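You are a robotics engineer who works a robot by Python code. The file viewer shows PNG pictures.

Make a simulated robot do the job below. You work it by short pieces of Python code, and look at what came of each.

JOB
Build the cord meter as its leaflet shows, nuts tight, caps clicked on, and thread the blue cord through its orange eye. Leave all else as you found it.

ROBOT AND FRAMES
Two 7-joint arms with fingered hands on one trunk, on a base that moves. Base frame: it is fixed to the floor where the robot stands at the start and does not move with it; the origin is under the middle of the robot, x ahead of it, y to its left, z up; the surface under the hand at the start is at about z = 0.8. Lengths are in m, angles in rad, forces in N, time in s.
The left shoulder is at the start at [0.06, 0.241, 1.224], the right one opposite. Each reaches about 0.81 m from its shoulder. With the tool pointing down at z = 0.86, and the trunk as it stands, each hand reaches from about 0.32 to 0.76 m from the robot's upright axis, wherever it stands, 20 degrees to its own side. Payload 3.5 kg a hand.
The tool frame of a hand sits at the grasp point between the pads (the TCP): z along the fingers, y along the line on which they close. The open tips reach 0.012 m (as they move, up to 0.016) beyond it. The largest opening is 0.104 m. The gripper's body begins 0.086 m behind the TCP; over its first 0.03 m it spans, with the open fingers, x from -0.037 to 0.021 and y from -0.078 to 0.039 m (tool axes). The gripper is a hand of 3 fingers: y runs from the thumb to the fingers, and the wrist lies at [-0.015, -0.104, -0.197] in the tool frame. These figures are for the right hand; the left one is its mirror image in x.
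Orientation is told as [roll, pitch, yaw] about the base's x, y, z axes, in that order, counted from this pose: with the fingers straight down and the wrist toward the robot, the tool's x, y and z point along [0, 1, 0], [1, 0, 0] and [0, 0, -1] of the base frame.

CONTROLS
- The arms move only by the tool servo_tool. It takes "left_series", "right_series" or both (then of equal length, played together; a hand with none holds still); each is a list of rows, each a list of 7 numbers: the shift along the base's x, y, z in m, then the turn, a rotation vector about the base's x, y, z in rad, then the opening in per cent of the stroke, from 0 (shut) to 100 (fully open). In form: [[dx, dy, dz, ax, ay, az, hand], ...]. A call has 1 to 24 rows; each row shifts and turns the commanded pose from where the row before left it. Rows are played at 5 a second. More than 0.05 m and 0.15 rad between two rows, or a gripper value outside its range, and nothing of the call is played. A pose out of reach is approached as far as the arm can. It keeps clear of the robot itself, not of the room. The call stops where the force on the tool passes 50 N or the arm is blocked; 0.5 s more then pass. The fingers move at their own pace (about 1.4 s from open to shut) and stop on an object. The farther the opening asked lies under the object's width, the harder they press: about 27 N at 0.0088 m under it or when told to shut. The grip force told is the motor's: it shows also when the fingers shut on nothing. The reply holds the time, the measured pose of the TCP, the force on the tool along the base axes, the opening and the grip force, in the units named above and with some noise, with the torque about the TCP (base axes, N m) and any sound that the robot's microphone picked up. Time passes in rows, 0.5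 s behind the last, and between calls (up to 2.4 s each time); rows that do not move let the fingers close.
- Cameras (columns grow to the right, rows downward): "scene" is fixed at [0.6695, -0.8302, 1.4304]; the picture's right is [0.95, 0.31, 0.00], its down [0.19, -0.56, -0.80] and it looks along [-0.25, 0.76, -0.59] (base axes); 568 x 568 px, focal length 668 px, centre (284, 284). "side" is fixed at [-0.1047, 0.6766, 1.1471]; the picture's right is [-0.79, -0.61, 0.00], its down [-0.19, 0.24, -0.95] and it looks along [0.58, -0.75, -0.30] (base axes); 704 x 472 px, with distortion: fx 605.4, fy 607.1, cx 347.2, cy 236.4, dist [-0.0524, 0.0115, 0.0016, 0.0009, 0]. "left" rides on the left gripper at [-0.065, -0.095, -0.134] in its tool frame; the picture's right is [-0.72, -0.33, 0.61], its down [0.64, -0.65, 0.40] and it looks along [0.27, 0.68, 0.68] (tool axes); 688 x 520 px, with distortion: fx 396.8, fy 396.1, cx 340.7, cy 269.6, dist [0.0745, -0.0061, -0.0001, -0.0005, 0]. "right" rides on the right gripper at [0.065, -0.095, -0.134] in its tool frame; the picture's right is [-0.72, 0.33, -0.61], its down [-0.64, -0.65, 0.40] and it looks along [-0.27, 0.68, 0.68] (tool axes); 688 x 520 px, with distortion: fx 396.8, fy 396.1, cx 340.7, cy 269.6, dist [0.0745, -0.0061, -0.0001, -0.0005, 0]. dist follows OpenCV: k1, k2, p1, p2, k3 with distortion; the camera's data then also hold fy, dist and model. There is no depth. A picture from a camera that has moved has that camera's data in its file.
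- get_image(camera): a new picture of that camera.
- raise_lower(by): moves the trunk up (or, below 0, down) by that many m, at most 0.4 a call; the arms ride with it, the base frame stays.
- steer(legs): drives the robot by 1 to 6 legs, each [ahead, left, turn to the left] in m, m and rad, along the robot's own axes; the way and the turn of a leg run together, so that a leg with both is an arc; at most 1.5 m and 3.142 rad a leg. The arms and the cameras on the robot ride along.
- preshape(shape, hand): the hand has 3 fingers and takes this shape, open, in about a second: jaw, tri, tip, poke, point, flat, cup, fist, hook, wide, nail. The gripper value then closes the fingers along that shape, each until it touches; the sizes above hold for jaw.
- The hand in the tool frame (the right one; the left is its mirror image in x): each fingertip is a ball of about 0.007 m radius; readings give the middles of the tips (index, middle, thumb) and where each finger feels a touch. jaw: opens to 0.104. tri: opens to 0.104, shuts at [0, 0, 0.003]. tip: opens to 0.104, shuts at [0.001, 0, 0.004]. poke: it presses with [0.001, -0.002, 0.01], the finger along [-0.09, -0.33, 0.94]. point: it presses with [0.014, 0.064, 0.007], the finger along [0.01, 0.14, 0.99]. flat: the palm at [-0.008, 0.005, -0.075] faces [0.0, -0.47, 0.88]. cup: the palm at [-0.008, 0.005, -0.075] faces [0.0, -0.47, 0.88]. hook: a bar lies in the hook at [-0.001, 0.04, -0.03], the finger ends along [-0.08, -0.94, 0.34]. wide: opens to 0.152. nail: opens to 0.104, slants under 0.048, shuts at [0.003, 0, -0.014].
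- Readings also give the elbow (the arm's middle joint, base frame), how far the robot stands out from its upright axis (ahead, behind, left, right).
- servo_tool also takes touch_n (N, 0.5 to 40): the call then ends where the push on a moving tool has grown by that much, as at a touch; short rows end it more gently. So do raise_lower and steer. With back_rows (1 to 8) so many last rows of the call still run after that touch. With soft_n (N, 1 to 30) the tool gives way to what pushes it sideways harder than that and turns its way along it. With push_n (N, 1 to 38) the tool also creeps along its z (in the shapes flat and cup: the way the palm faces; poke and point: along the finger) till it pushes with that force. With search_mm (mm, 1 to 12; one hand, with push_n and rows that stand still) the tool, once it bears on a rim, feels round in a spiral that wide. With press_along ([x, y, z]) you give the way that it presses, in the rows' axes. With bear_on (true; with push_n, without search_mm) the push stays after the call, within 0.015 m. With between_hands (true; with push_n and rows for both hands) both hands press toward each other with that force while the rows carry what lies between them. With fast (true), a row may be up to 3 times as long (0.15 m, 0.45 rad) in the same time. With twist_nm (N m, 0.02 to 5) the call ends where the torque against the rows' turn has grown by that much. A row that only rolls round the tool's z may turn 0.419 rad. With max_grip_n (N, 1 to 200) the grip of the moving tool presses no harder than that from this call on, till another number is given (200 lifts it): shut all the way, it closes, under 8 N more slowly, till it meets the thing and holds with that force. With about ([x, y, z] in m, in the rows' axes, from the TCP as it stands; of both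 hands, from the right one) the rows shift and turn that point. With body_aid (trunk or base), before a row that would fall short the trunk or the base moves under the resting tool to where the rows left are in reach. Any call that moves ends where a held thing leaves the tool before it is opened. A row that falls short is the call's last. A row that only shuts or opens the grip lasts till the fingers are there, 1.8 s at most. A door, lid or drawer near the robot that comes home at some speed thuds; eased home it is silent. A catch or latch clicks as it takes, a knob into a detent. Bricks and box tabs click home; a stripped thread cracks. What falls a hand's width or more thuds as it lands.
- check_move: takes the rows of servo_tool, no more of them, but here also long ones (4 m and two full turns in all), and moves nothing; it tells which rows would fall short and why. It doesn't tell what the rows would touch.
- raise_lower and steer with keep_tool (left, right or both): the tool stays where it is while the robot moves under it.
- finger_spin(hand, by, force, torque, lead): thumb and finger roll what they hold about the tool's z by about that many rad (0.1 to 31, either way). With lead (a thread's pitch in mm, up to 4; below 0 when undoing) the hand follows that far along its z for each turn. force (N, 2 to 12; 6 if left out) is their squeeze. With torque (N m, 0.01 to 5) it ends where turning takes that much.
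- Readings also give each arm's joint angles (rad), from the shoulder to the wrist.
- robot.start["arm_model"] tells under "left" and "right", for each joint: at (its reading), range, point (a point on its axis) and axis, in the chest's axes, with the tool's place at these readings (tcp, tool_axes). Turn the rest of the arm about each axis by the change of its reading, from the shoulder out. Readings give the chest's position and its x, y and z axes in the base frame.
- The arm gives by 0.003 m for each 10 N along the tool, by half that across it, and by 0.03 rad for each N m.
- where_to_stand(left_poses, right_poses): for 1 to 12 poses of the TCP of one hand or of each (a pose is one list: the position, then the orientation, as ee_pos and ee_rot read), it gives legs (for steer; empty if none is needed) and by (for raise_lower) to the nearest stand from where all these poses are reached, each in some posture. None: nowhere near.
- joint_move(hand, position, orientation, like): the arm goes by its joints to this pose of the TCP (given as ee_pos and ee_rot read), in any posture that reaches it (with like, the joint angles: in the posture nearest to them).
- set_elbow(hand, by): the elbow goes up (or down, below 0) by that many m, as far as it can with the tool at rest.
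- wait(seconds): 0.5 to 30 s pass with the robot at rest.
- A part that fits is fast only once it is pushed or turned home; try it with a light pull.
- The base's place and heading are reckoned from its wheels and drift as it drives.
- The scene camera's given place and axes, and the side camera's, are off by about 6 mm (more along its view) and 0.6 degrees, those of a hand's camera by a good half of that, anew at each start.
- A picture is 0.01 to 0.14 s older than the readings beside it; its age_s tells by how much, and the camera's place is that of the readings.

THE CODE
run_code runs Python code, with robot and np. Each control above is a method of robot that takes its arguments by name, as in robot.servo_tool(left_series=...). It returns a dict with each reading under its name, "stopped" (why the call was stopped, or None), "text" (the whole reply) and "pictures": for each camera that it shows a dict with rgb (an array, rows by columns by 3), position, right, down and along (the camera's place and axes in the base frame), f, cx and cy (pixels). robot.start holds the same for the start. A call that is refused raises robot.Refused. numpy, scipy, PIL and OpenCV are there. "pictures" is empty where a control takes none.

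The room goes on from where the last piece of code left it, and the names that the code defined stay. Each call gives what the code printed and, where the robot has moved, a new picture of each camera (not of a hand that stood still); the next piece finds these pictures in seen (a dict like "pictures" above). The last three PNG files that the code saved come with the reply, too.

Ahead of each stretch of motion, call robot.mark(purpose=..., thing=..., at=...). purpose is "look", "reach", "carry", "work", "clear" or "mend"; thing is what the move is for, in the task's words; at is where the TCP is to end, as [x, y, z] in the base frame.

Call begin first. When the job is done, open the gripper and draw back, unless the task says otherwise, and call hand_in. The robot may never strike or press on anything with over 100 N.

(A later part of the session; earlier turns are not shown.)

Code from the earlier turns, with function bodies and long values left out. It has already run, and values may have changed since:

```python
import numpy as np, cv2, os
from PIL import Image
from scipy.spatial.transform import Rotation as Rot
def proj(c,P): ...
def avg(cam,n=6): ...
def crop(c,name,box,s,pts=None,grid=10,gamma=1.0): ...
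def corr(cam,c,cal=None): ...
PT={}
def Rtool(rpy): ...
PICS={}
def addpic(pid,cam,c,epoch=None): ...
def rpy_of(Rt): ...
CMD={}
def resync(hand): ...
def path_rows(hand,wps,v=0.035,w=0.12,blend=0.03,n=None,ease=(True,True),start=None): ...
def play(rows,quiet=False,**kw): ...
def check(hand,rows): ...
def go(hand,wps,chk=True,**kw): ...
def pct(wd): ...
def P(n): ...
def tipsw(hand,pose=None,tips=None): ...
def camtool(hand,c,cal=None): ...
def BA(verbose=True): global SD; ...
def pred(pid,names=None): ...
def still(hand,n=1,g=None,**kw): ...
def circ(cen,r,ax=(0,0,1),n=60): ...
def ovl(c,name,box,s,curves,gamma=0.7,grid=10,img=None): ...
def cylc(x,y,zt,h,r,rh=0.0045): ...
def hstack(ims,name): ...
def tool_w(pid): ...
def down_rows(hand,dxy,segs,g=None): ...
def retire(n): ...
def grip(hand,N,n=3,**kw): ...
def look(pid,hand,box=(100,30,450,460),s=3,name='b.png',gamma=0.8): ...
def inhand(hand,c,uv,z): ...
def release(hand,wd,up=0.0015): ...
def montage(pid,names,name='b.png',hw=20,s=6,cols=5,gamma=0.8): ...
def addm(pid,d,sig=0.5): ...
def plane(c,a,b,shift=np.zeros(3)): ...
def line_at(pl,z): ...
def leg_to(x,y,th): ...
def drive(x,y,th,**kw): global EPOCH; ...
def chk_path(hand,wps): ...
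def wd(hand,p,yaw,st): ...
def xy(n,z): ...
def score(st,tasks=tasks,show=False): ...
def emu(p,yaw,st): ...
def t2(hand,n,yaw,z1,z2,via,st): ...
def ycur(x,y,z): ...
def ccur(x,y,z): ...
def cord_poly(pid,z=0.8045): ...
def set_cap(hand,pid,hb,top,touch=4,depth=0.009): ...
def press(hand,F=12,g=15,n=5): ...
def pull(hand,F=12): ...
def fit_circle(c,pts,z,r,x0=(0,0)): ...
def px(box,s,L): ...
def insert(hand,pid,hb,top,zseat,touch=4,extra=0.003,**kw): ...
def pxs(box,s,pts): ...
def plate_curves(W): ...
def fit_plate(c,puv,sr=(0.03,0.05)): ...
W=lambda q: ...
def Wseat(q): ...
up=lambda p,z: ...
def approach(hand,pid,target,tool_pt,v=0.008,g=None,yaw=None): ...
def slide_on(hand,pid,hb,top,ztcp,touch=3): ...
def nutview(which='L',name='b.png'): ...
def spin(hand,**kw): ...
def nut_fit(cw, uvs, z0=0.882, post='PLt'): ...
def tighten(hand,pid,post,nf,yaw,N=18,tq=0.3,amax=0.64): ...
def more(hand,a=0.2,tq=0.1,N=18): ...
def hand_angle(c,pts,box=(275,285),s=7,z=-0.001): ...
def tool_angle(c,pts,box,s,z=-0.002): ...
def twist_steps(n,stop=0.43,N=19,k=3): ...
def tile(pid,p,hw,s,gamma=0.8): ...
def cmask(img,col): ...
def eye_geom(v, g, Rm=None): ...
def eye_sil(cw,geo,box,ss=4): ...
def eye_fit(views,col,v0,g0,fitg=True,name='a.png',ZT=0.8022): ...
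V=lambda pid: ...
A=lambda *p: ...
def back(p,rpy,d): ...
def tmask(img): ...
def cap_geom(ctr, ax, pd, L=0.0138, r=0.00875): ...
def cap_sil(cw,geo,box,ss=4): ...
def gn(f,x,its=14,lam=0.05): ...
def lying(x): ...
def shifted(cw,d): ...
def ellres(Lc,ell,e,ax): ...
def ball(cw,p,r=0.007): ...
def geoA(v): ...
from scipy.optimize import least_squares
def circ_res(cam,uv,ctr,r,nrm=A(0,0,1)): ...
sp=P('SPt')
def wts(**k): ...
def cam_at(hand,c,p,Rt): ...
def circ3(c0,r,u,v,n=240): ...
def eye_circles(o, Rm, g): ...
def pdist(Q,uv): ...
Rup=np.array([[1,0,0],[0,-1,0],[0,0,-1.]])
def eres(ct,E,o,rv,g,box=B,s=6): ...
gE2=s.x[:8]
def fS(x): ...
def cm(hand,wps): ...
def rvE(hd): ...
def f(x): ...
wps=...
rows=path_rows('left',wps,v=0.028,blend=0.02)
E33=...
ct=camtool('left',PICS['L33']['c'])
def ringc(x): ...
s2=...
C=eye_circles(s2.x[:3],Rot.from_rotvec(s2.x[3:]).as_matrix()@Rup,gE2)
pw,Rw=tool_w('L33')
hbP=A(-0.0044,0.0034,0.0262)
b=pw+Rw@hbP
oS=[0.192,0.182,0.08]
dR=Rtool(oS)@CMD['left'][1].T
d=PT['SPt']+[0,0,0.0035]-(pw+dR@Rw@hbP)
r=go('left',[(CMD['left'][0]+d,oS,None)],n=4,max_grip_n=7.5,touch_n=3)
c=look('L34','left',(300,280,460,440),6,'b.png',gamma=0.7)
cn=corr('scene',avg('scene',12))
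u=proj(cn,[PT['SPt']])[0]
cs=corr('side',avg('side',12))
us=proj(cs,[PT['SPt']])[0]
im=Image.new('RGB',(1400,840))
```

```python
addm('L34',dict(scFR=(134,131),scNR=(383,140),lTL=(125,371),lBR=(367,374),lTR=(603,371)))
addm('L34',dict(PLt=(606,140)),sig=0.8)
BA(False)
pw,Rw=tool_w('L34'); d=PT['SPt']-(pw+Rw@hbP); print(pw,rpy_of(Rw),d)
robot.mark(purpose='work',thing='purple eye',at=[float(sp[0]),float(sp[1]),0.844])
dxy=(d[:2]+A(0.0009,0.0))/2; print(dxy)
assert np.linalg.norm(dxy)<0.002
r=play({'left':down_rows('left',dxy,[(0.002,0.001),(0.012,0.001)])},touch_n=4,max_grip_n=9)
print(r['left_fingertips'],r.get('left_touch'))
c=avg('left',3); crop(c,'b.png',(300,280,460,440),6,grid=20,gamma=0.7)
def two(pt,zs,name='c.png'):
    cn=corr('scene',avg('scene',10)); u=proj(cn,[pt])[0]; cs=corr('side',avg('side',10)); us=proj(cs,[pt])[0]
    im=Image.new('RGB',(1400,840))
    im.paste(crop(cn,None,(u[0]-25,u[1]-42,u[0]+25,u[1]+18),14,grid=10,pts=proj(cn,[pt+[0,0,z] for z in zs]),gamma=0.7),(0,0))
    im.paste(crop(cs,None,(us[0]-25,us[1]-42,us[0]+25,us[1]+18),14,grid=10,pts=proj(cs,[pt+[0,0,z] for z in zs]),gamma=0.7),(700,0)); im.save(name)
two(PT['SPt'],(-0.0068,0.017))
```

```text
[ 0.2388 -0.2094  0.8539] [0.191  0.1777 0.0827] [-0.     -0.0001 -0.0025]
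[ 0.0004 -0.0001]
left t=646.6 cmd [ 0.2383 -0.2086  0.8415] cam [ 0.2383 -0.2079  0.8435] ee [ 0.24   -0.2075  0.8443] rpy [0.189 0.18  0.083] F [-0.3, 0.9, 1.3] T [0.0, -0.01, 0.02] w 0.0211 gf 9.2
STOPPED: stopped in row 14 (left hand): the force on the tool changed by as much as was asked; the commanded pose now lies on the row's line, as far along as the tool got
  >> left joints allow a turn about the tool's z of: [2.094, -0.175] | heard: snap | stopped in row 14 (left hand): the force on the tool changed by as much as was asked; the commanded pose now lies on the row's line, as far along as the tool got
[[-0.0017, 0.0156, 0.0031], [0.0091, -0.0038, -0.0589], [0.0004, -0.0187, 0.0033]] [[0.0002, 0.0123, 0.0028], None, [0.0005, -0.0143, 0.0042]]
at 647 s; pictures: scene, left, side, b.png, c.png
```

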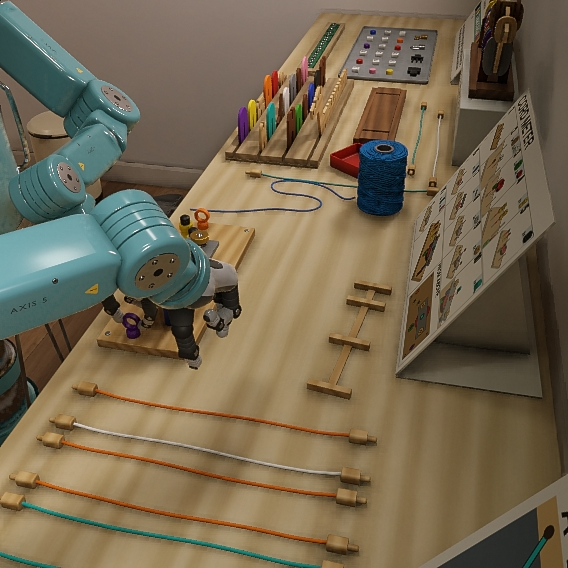

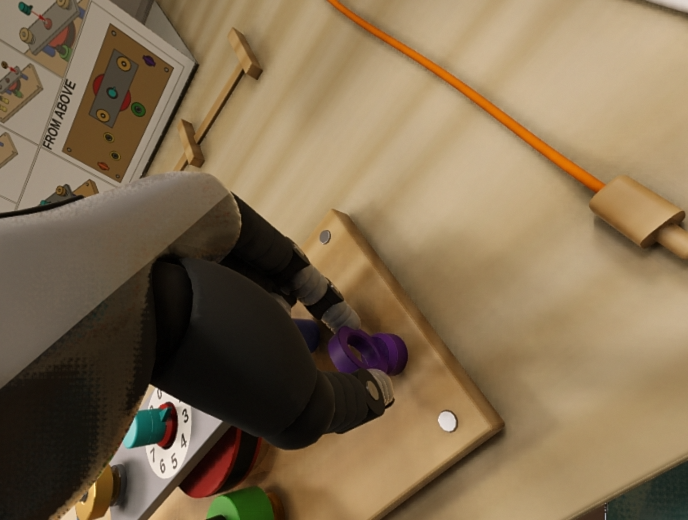

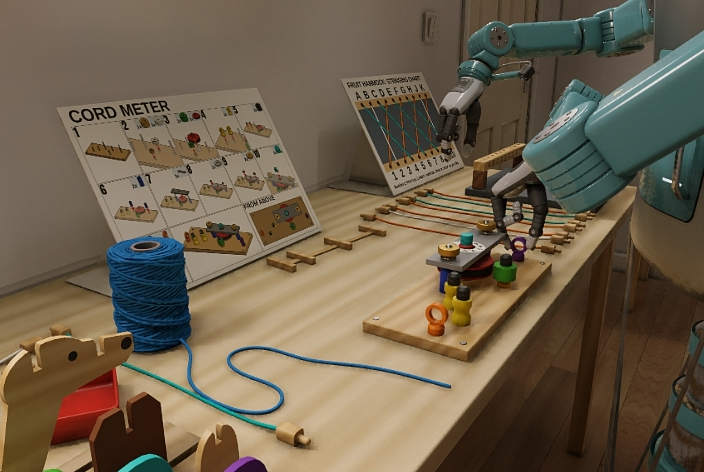

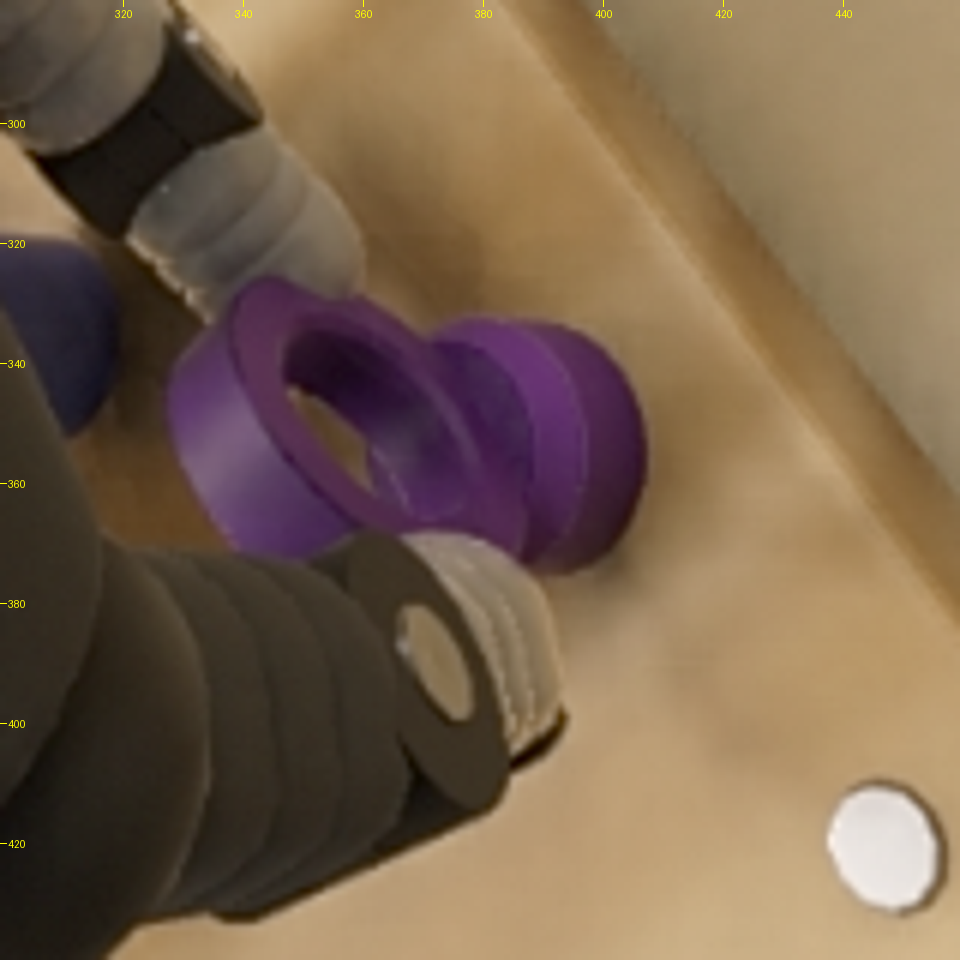

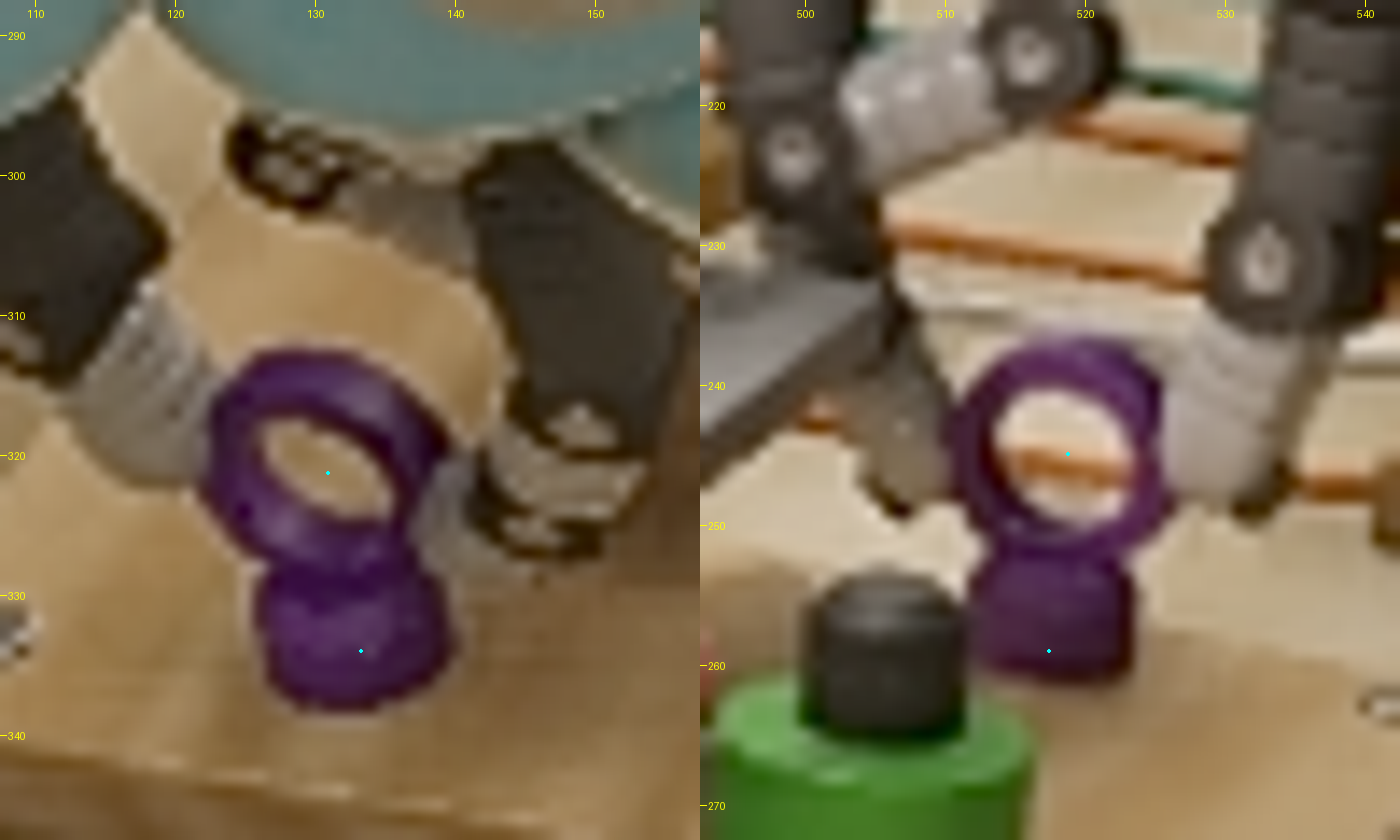

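```python
r=play({'left':[[0,0,0.001,0,0,0,0]]*5+[[0,0,0,0,0,0,0]]*3},max_grip_n=9)
print(r['left_fingertips'],r.get('left_touch'))
two(PT['SPt'],(-0.0068,0.017))
cs=corr('side',avg('side',10)); crop(cs,'a.png',(160,280,500,430),4,grid=20)
cn=corr('scene',avg('scene',10)); crop(cn,'b.png',(170,160,370,260),7,grid=20)
```

```text
left t=648.2 cmd [ 0.2383 -0.2079  0.8485] cam [ 0.2392 -0.2082  0.8479] ee [ 0.2392 -0.2079  0.8492] rpy [0.19  0.178 0.081] F [0.1, 0.1, -0.4] T [-0.03, 0.02, 0.03] w 0.0205 gf 9.0
  >> left joints allow a turn about the tool's z of: [2.094, -0.175] | heard: pop
[[-0.0017, 0.0156, 0.0031], [0.0091, -0.0038, -0.0589], [-0.0011, -0.0194, 0.0034]] [[-0.0006, 0.0119, 0.0033], None, [-0.0007, -0.0145, 0.0039]]
at 648 s; pictures: scene, left, side, c.png, a.png, b.png
```

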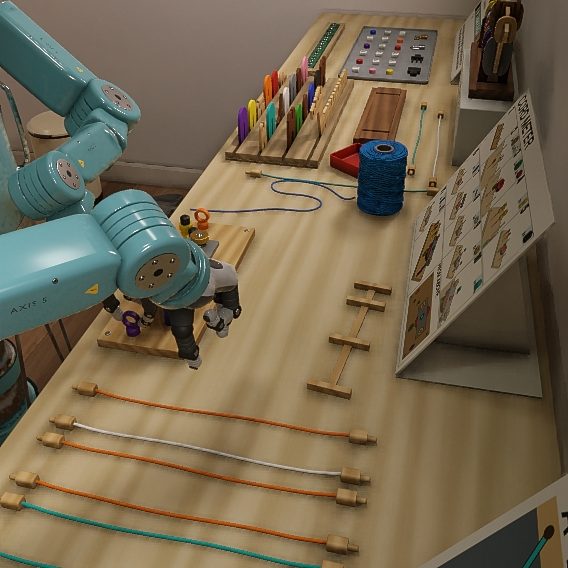

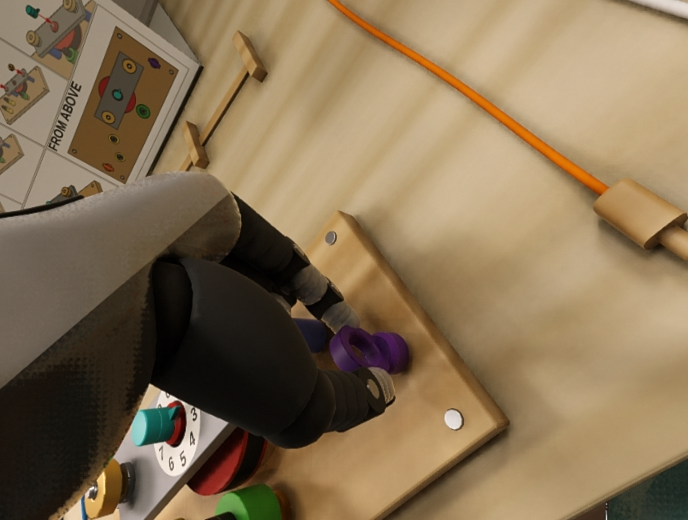

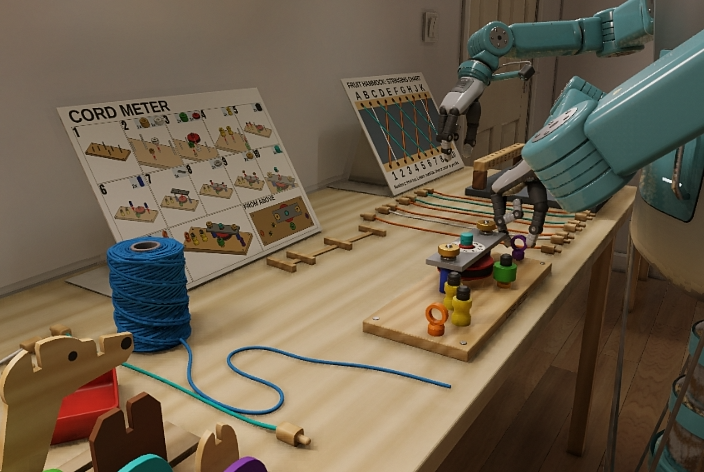

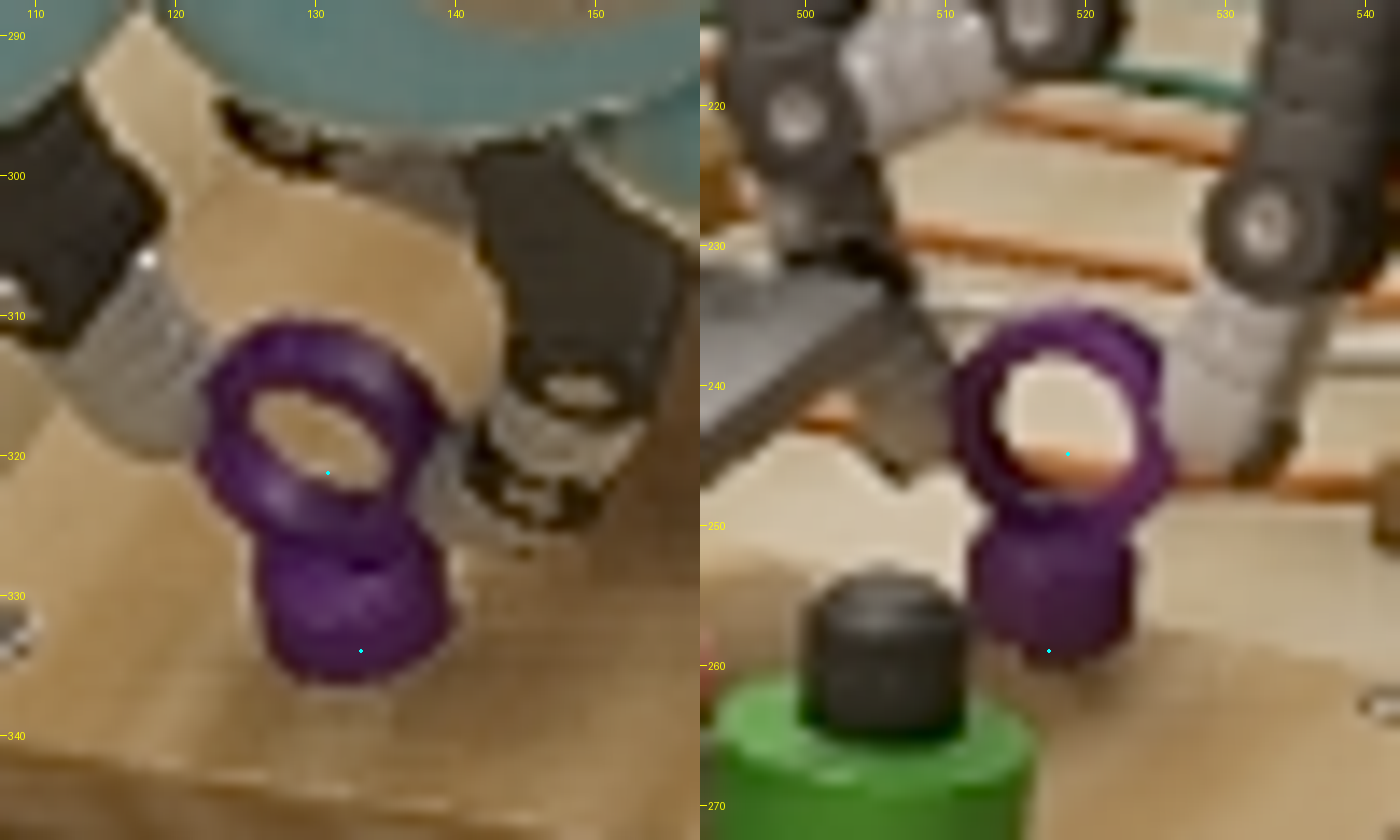

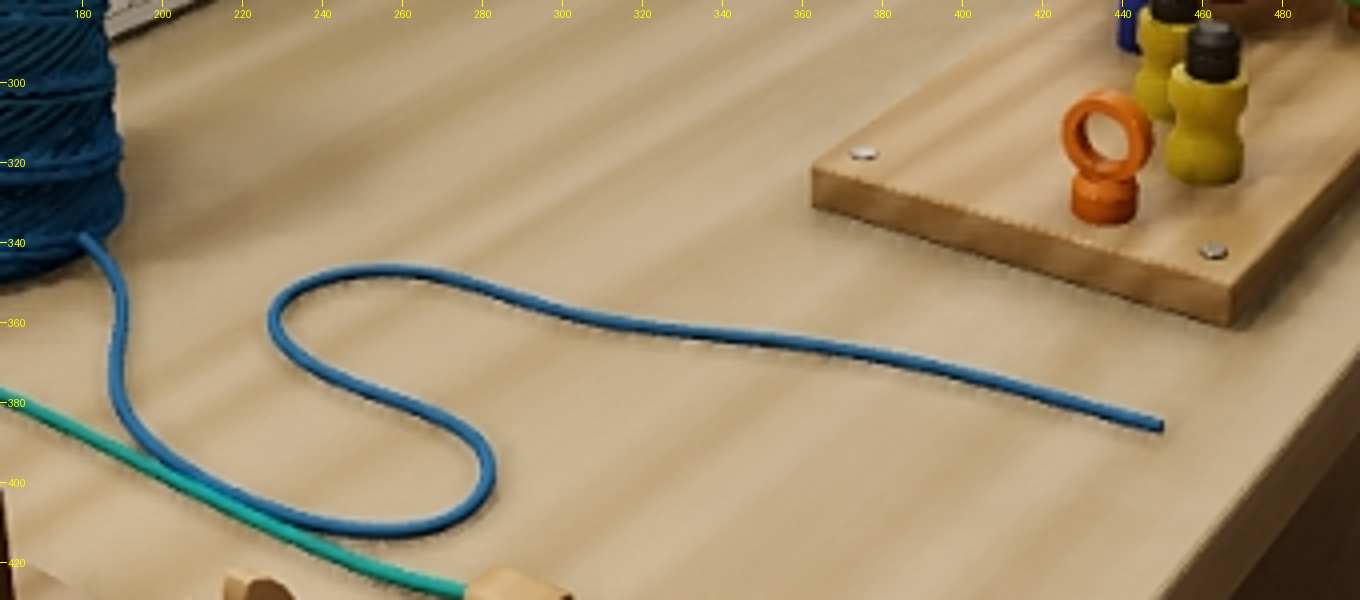

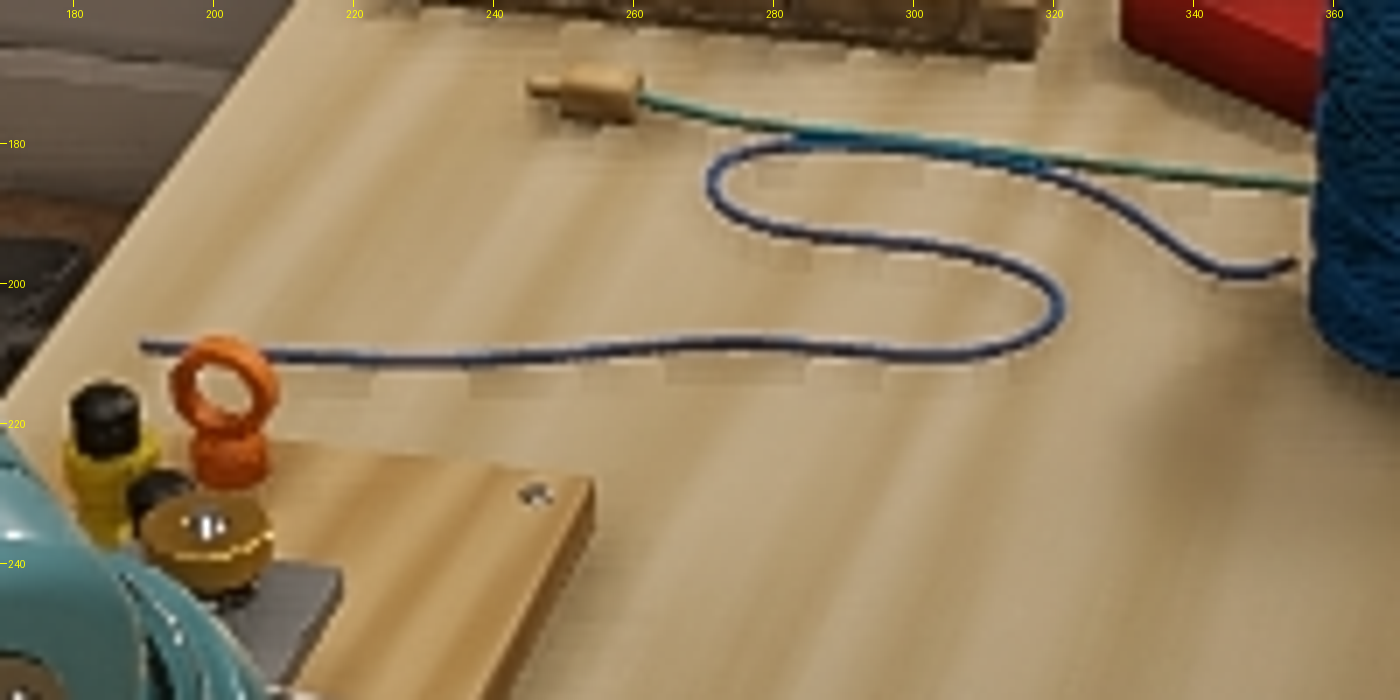

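```python
robot.mark(purpose='work',thing='purple eye',at=[float(sp[0]),float(sp[1]),0.843])
r=play({'left':[[0,0,0.003,0,0,0,0],[0,0,0.003,0,0,0,0],[0,0,0.0005,0,0,0,0]]},max_grip_n=9)
print(r['left_fingertips'],r.get('left_touch'))
two(PT['SPt'],(0,0.003,0.027))
c=look('L35','left',(300,280,460,440),6,'b.png',gamma=0.7)
montage('L35',['scFR','scNR','PLt','lTL','lBR','lTR'],'a.png',hw=20,s=6,cols=3)
```

```text
left t=648.9 cmd [ 0.2383 -0.2079  0.855 ] cam [ 0.2386 -0.2079  0.8551] ee [ 0.2402 -0.2073  0.8551] rpy [0.187 0.176 0.082] F [0.7, -0.2, -0.2] T [-0.01, -0.01, -0.02] w 0.0205 gf 8.8
  >> left joints allow a turn about the tool's z of: [2.094, -0.175]
[[-0.0017, 0.0156, 0.0031], [0.0091, -0.0038, -0.0589], [-0.0011, -0.0194, 0.0034]] [[-0.0012, 0.0124, 0.0032], None, [-0.002, -0.0136, 0.0033]]
{'PRb': [121, 343], 'SPb': [614, 440], 'SPt': [563, 440], 'scNR': [952, 819]}
at 649 s; pictures: scene, left, side, c.png, b.png, a.png
```

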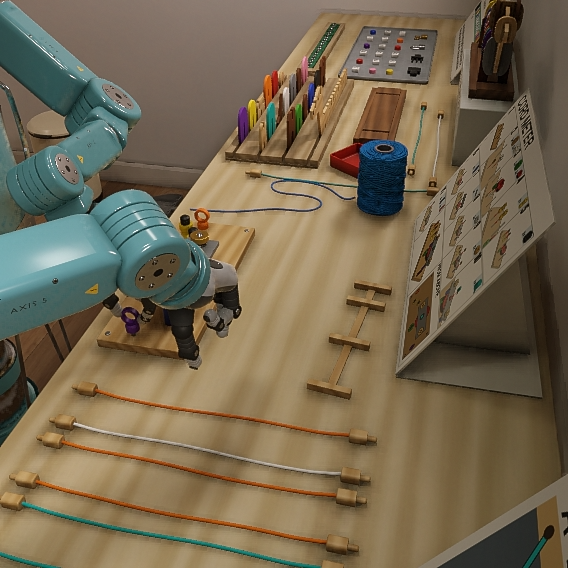

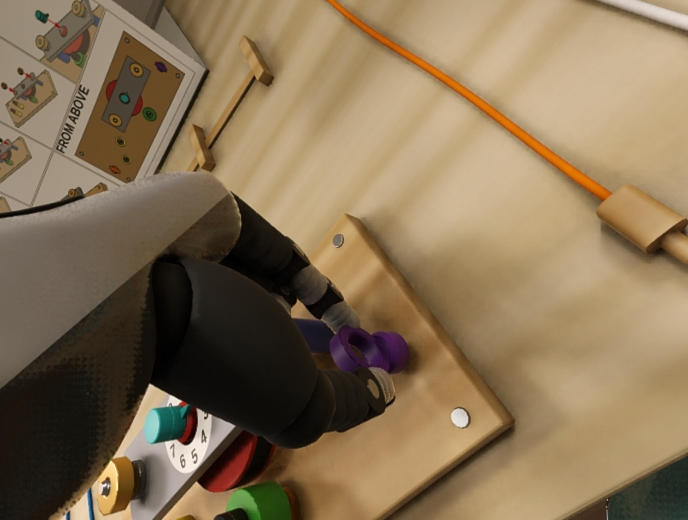

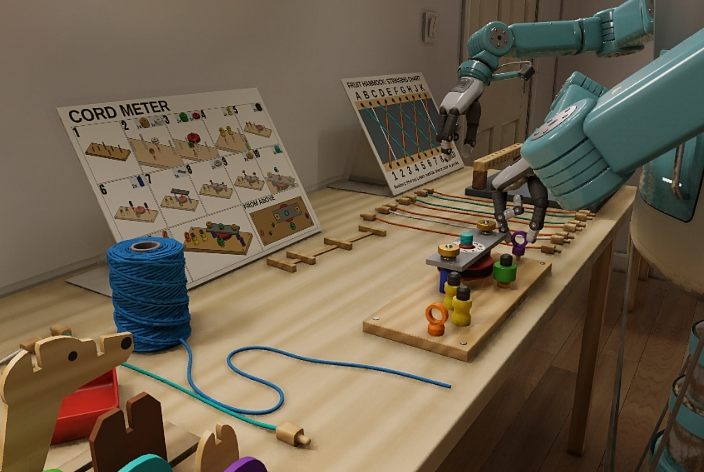

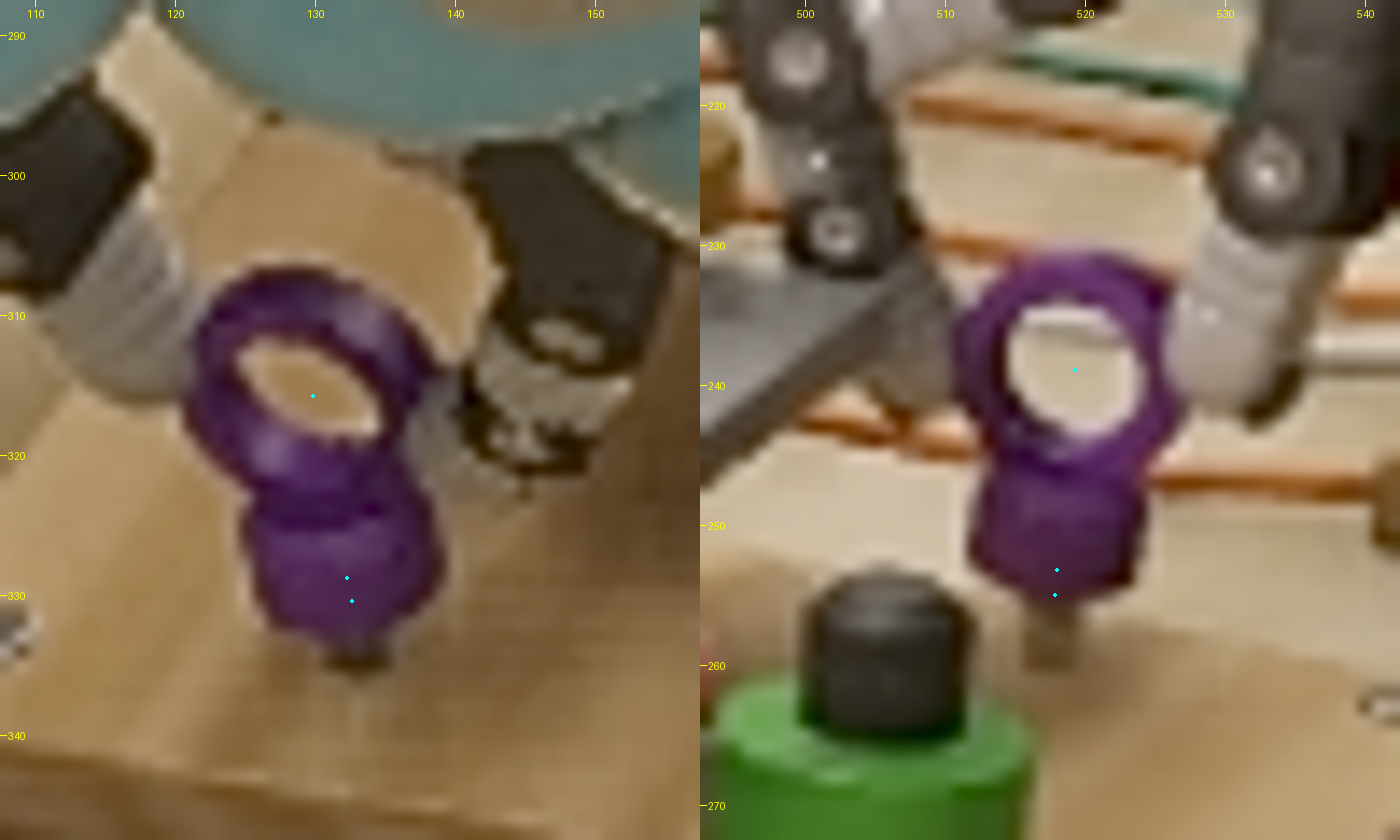

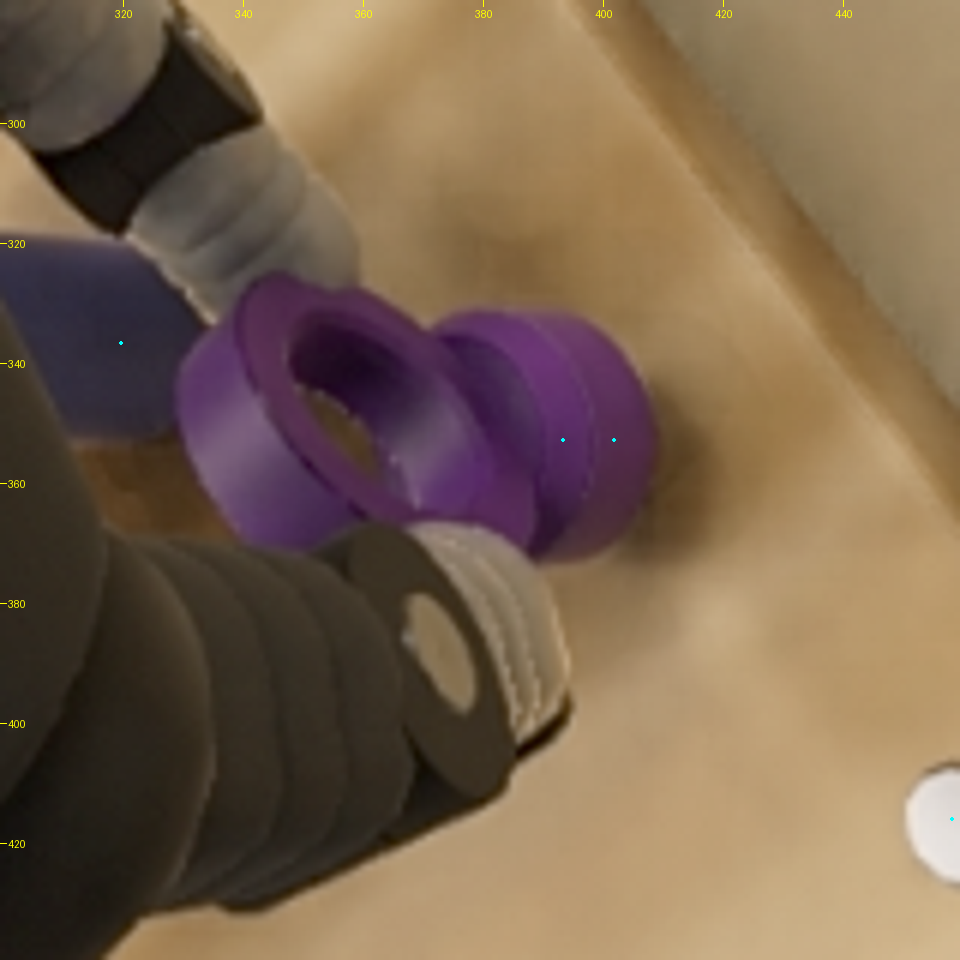

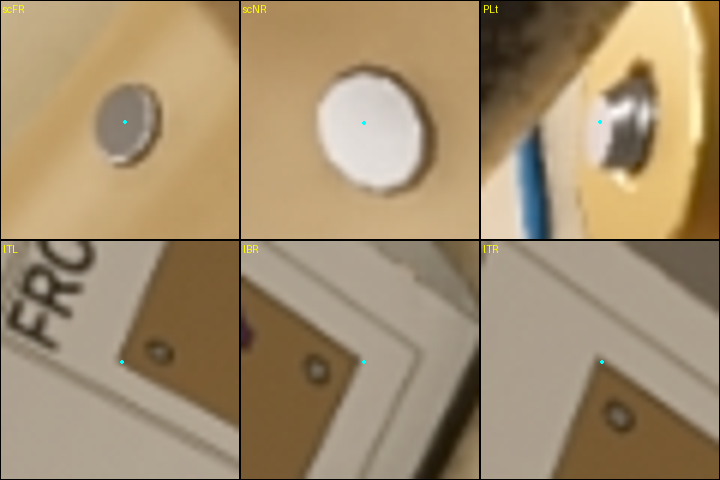

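```python
r=play({'left':down_rows('left',[0,0],[(0.003,0.0015),(0.011,0.0012)])},touch_n=5,max_grip_n=11)
print(r['left_fingertips'],r.get('left_touch'))
two(PT['SPt'],(-0.0068,0.017),'a.png')
z0=CMD['left'][0][2]
if r['left_ee_pos'][2]<0.8465:
    r=still('left',4,push_n=10,press_along=[0,0,-1],max_grip_n=12); print('sank',z0-CMD['left'][0][2],r['left_fingertips'],r.get('left_touch'))
    two(PT['SPt'],(-0.0068,0.017))
    c=avg('left',3); crop(c,'b.png',(300,280,460,440),6,grid=20,gamma=0.7)
```

```text
left t=652.1 cmd [ 0.2383 -0.2079  0.841 ] cam [ 0.2387 -0.2082  0.8441] ee [ 0.2403 -0.2078  0.8446] rpy [0.189 0.179 0.084] F [-0.3, 0.4, 1.9] T [0.01, 0.05, 0.04] w 0.0212 gf 11.2
STOPPED: stopped in row 12 (left hand): the force on the tool changed by as much as was asked; the commanded pose now lies on the row's line, as far along as the tool got
  >> left joints allow a turn about the tool's z of: [2.094, -0.175] | heard: snap | stopped in row 12 (left hand): the force on the tool changed by as much as was asked; the commanded pose now lies on the row's line, as far along as the tool got
[[0.0001, 0.016, 0.0035], [0.0091, -0.0038, -0.0589], [-0.0011, -0.0194, 0.0034]] [[0.0004, 0.0122, 0.0026], None, [-0.0003, -0.0146, 0.0037]]
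left t=653.0 cmd [ 0.2387 -0.2082  0.8441] cam [ 0.2399 -0.2083  0.8407] ee [ 0.2403 -0.207   0.8431] rpy [0.187 0.177 0.082] F [-0.2, -0.8, 9.2] T [0.0, 0.09, 0.04] w 0.0205 gf 11.7
  >> left joints allow a turn about the tool's z of: [2.094, -0.175]
sank 0.0033818909579415024 [[0.0001, 0.016, 0.0035], [0.0091, -0.0038, -0.0589], [0.0, -0.0188, 0.0025]] [[-0.0008, 0.0112, 0.0025], None, [0.0, -0.014, 0.0041]]
at 653 s; pictures: scene, left, side, a.png, c.png, b.png
```

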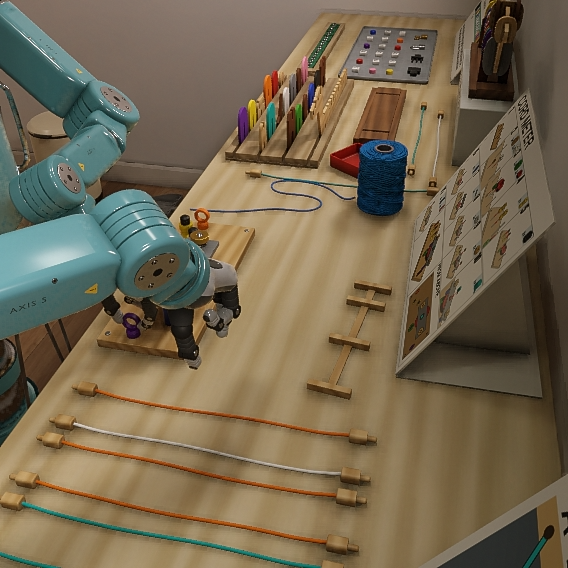

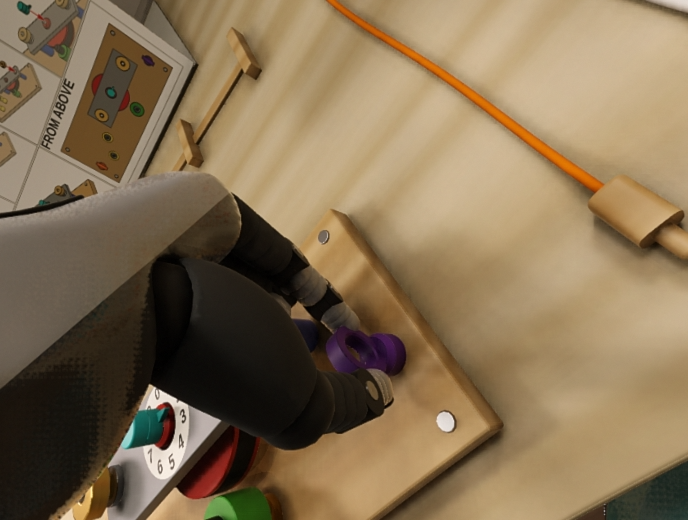

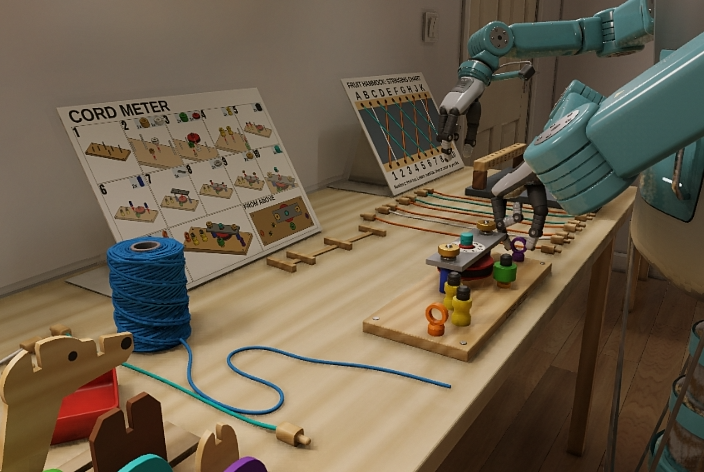

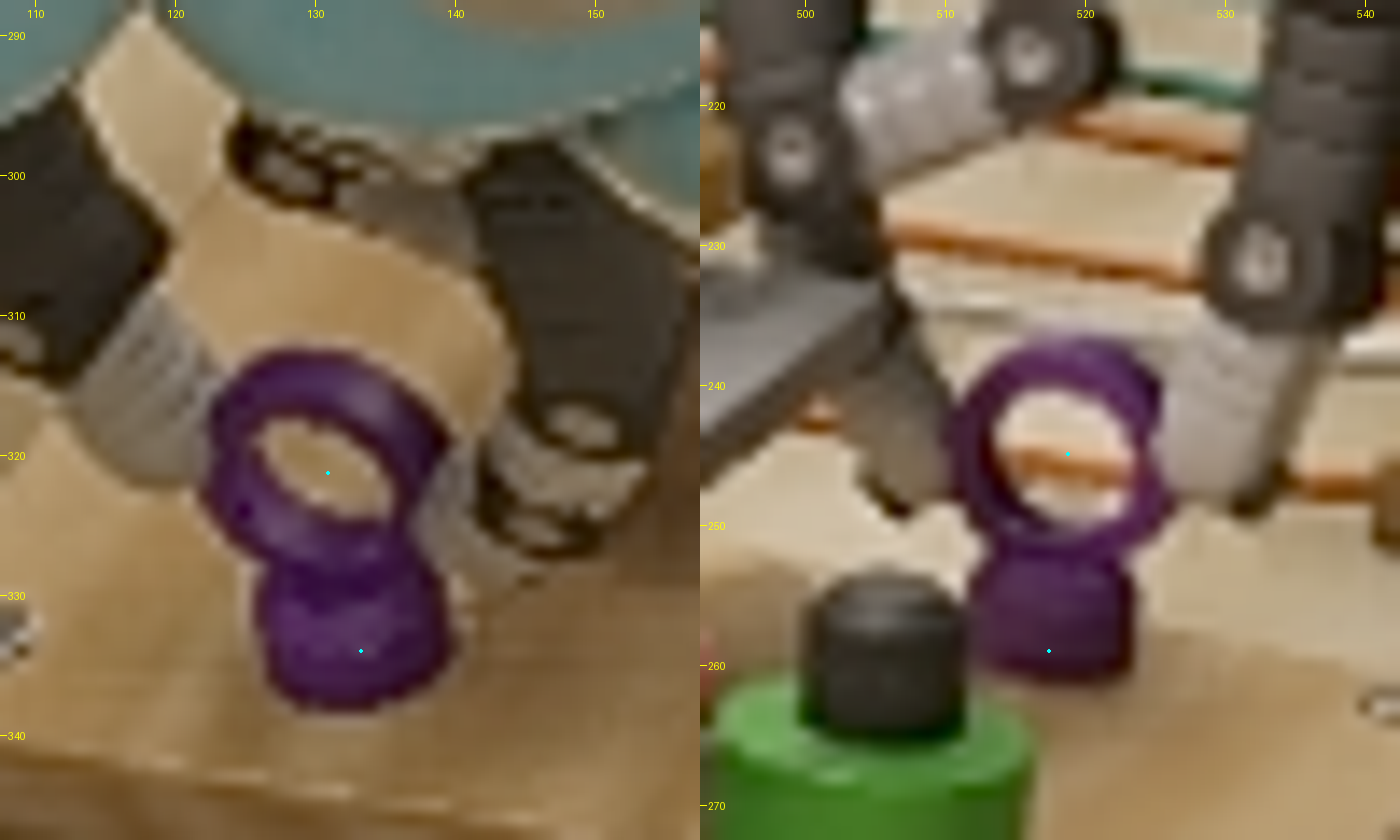

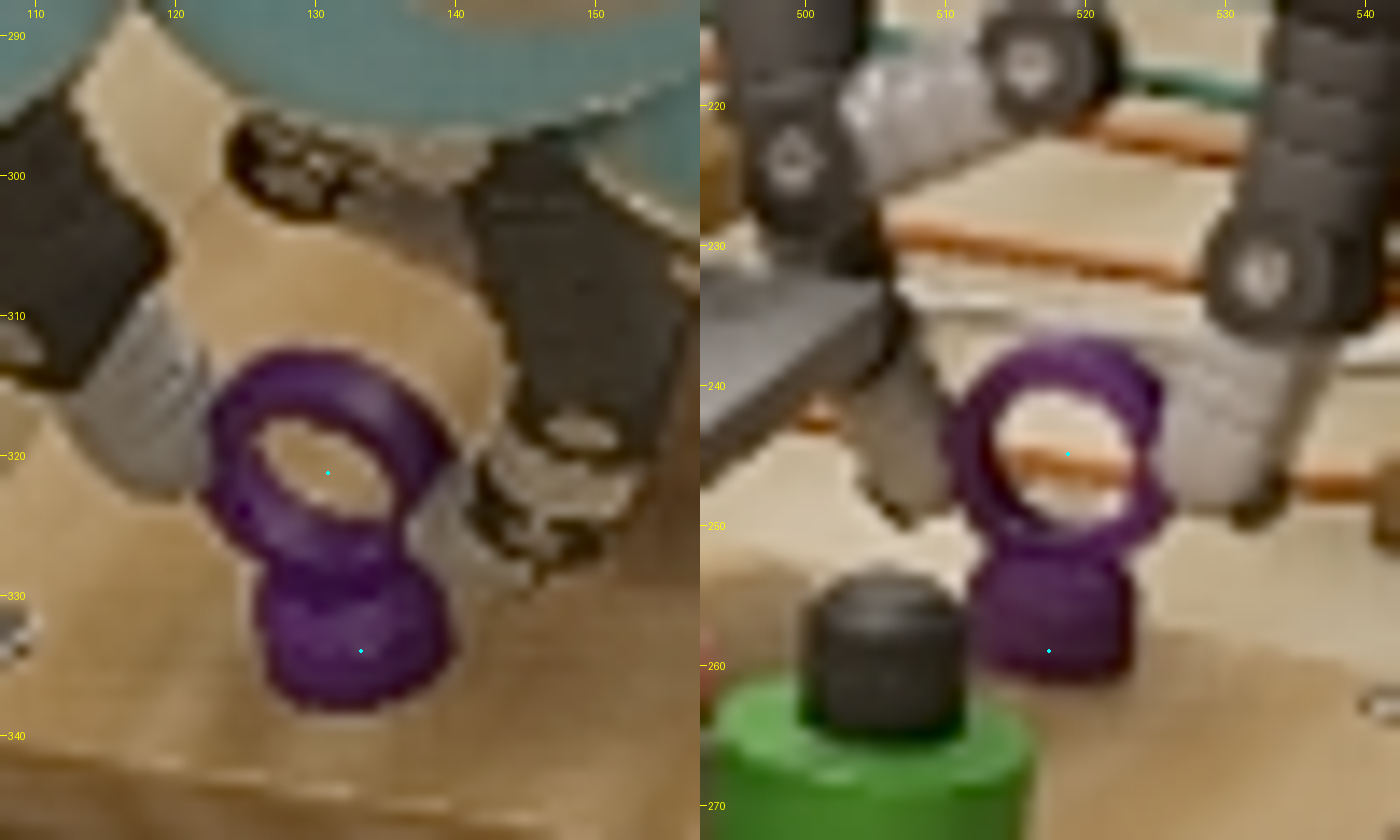

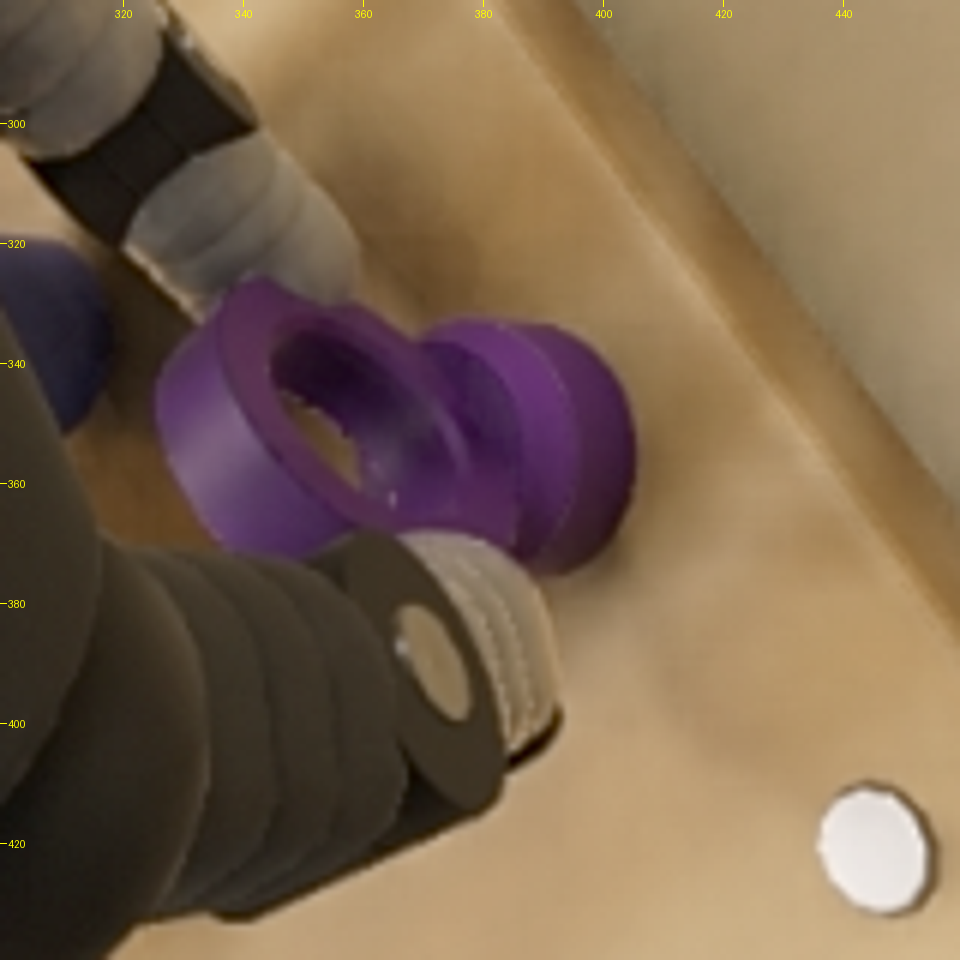

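```python
r=play({'left':[[0,0,0.0072/6,0,0,0,0]]*6+[[0,0,0,0,0,0,0]]*3},max_grip_n=10)
print(r['left_fingertips'],r.get('left_touch'))
two(PT['SPt'],(-0.0068,0.017))
```

```text
left t=654.9 cmd [ 0.2399 -0.2083  0.8479] cam [ 0.2385 -0.2077  0.843 ] ee [ 0.2389 -0.2081  0.8451] rpy [0.19  0.179 0.081] F [-0.2, -1.3, -5.7] T [0.0, 0.02, -0.02] w 0.0212 gf 10.3
  >> left joints allow a turn about the tool's z of: [2.094, -0.175]
[[0.0001, 0.016, 0.0035], [0.0091, -0.0038, -0.0589], [-0.0008, -0.0188, 0.0036]] [[0.0002, 0.0119, 0.0026], None, [-0.0015, -0.0134, 0.0041]]
at 655 s; pictures: scene, side, c.png
```

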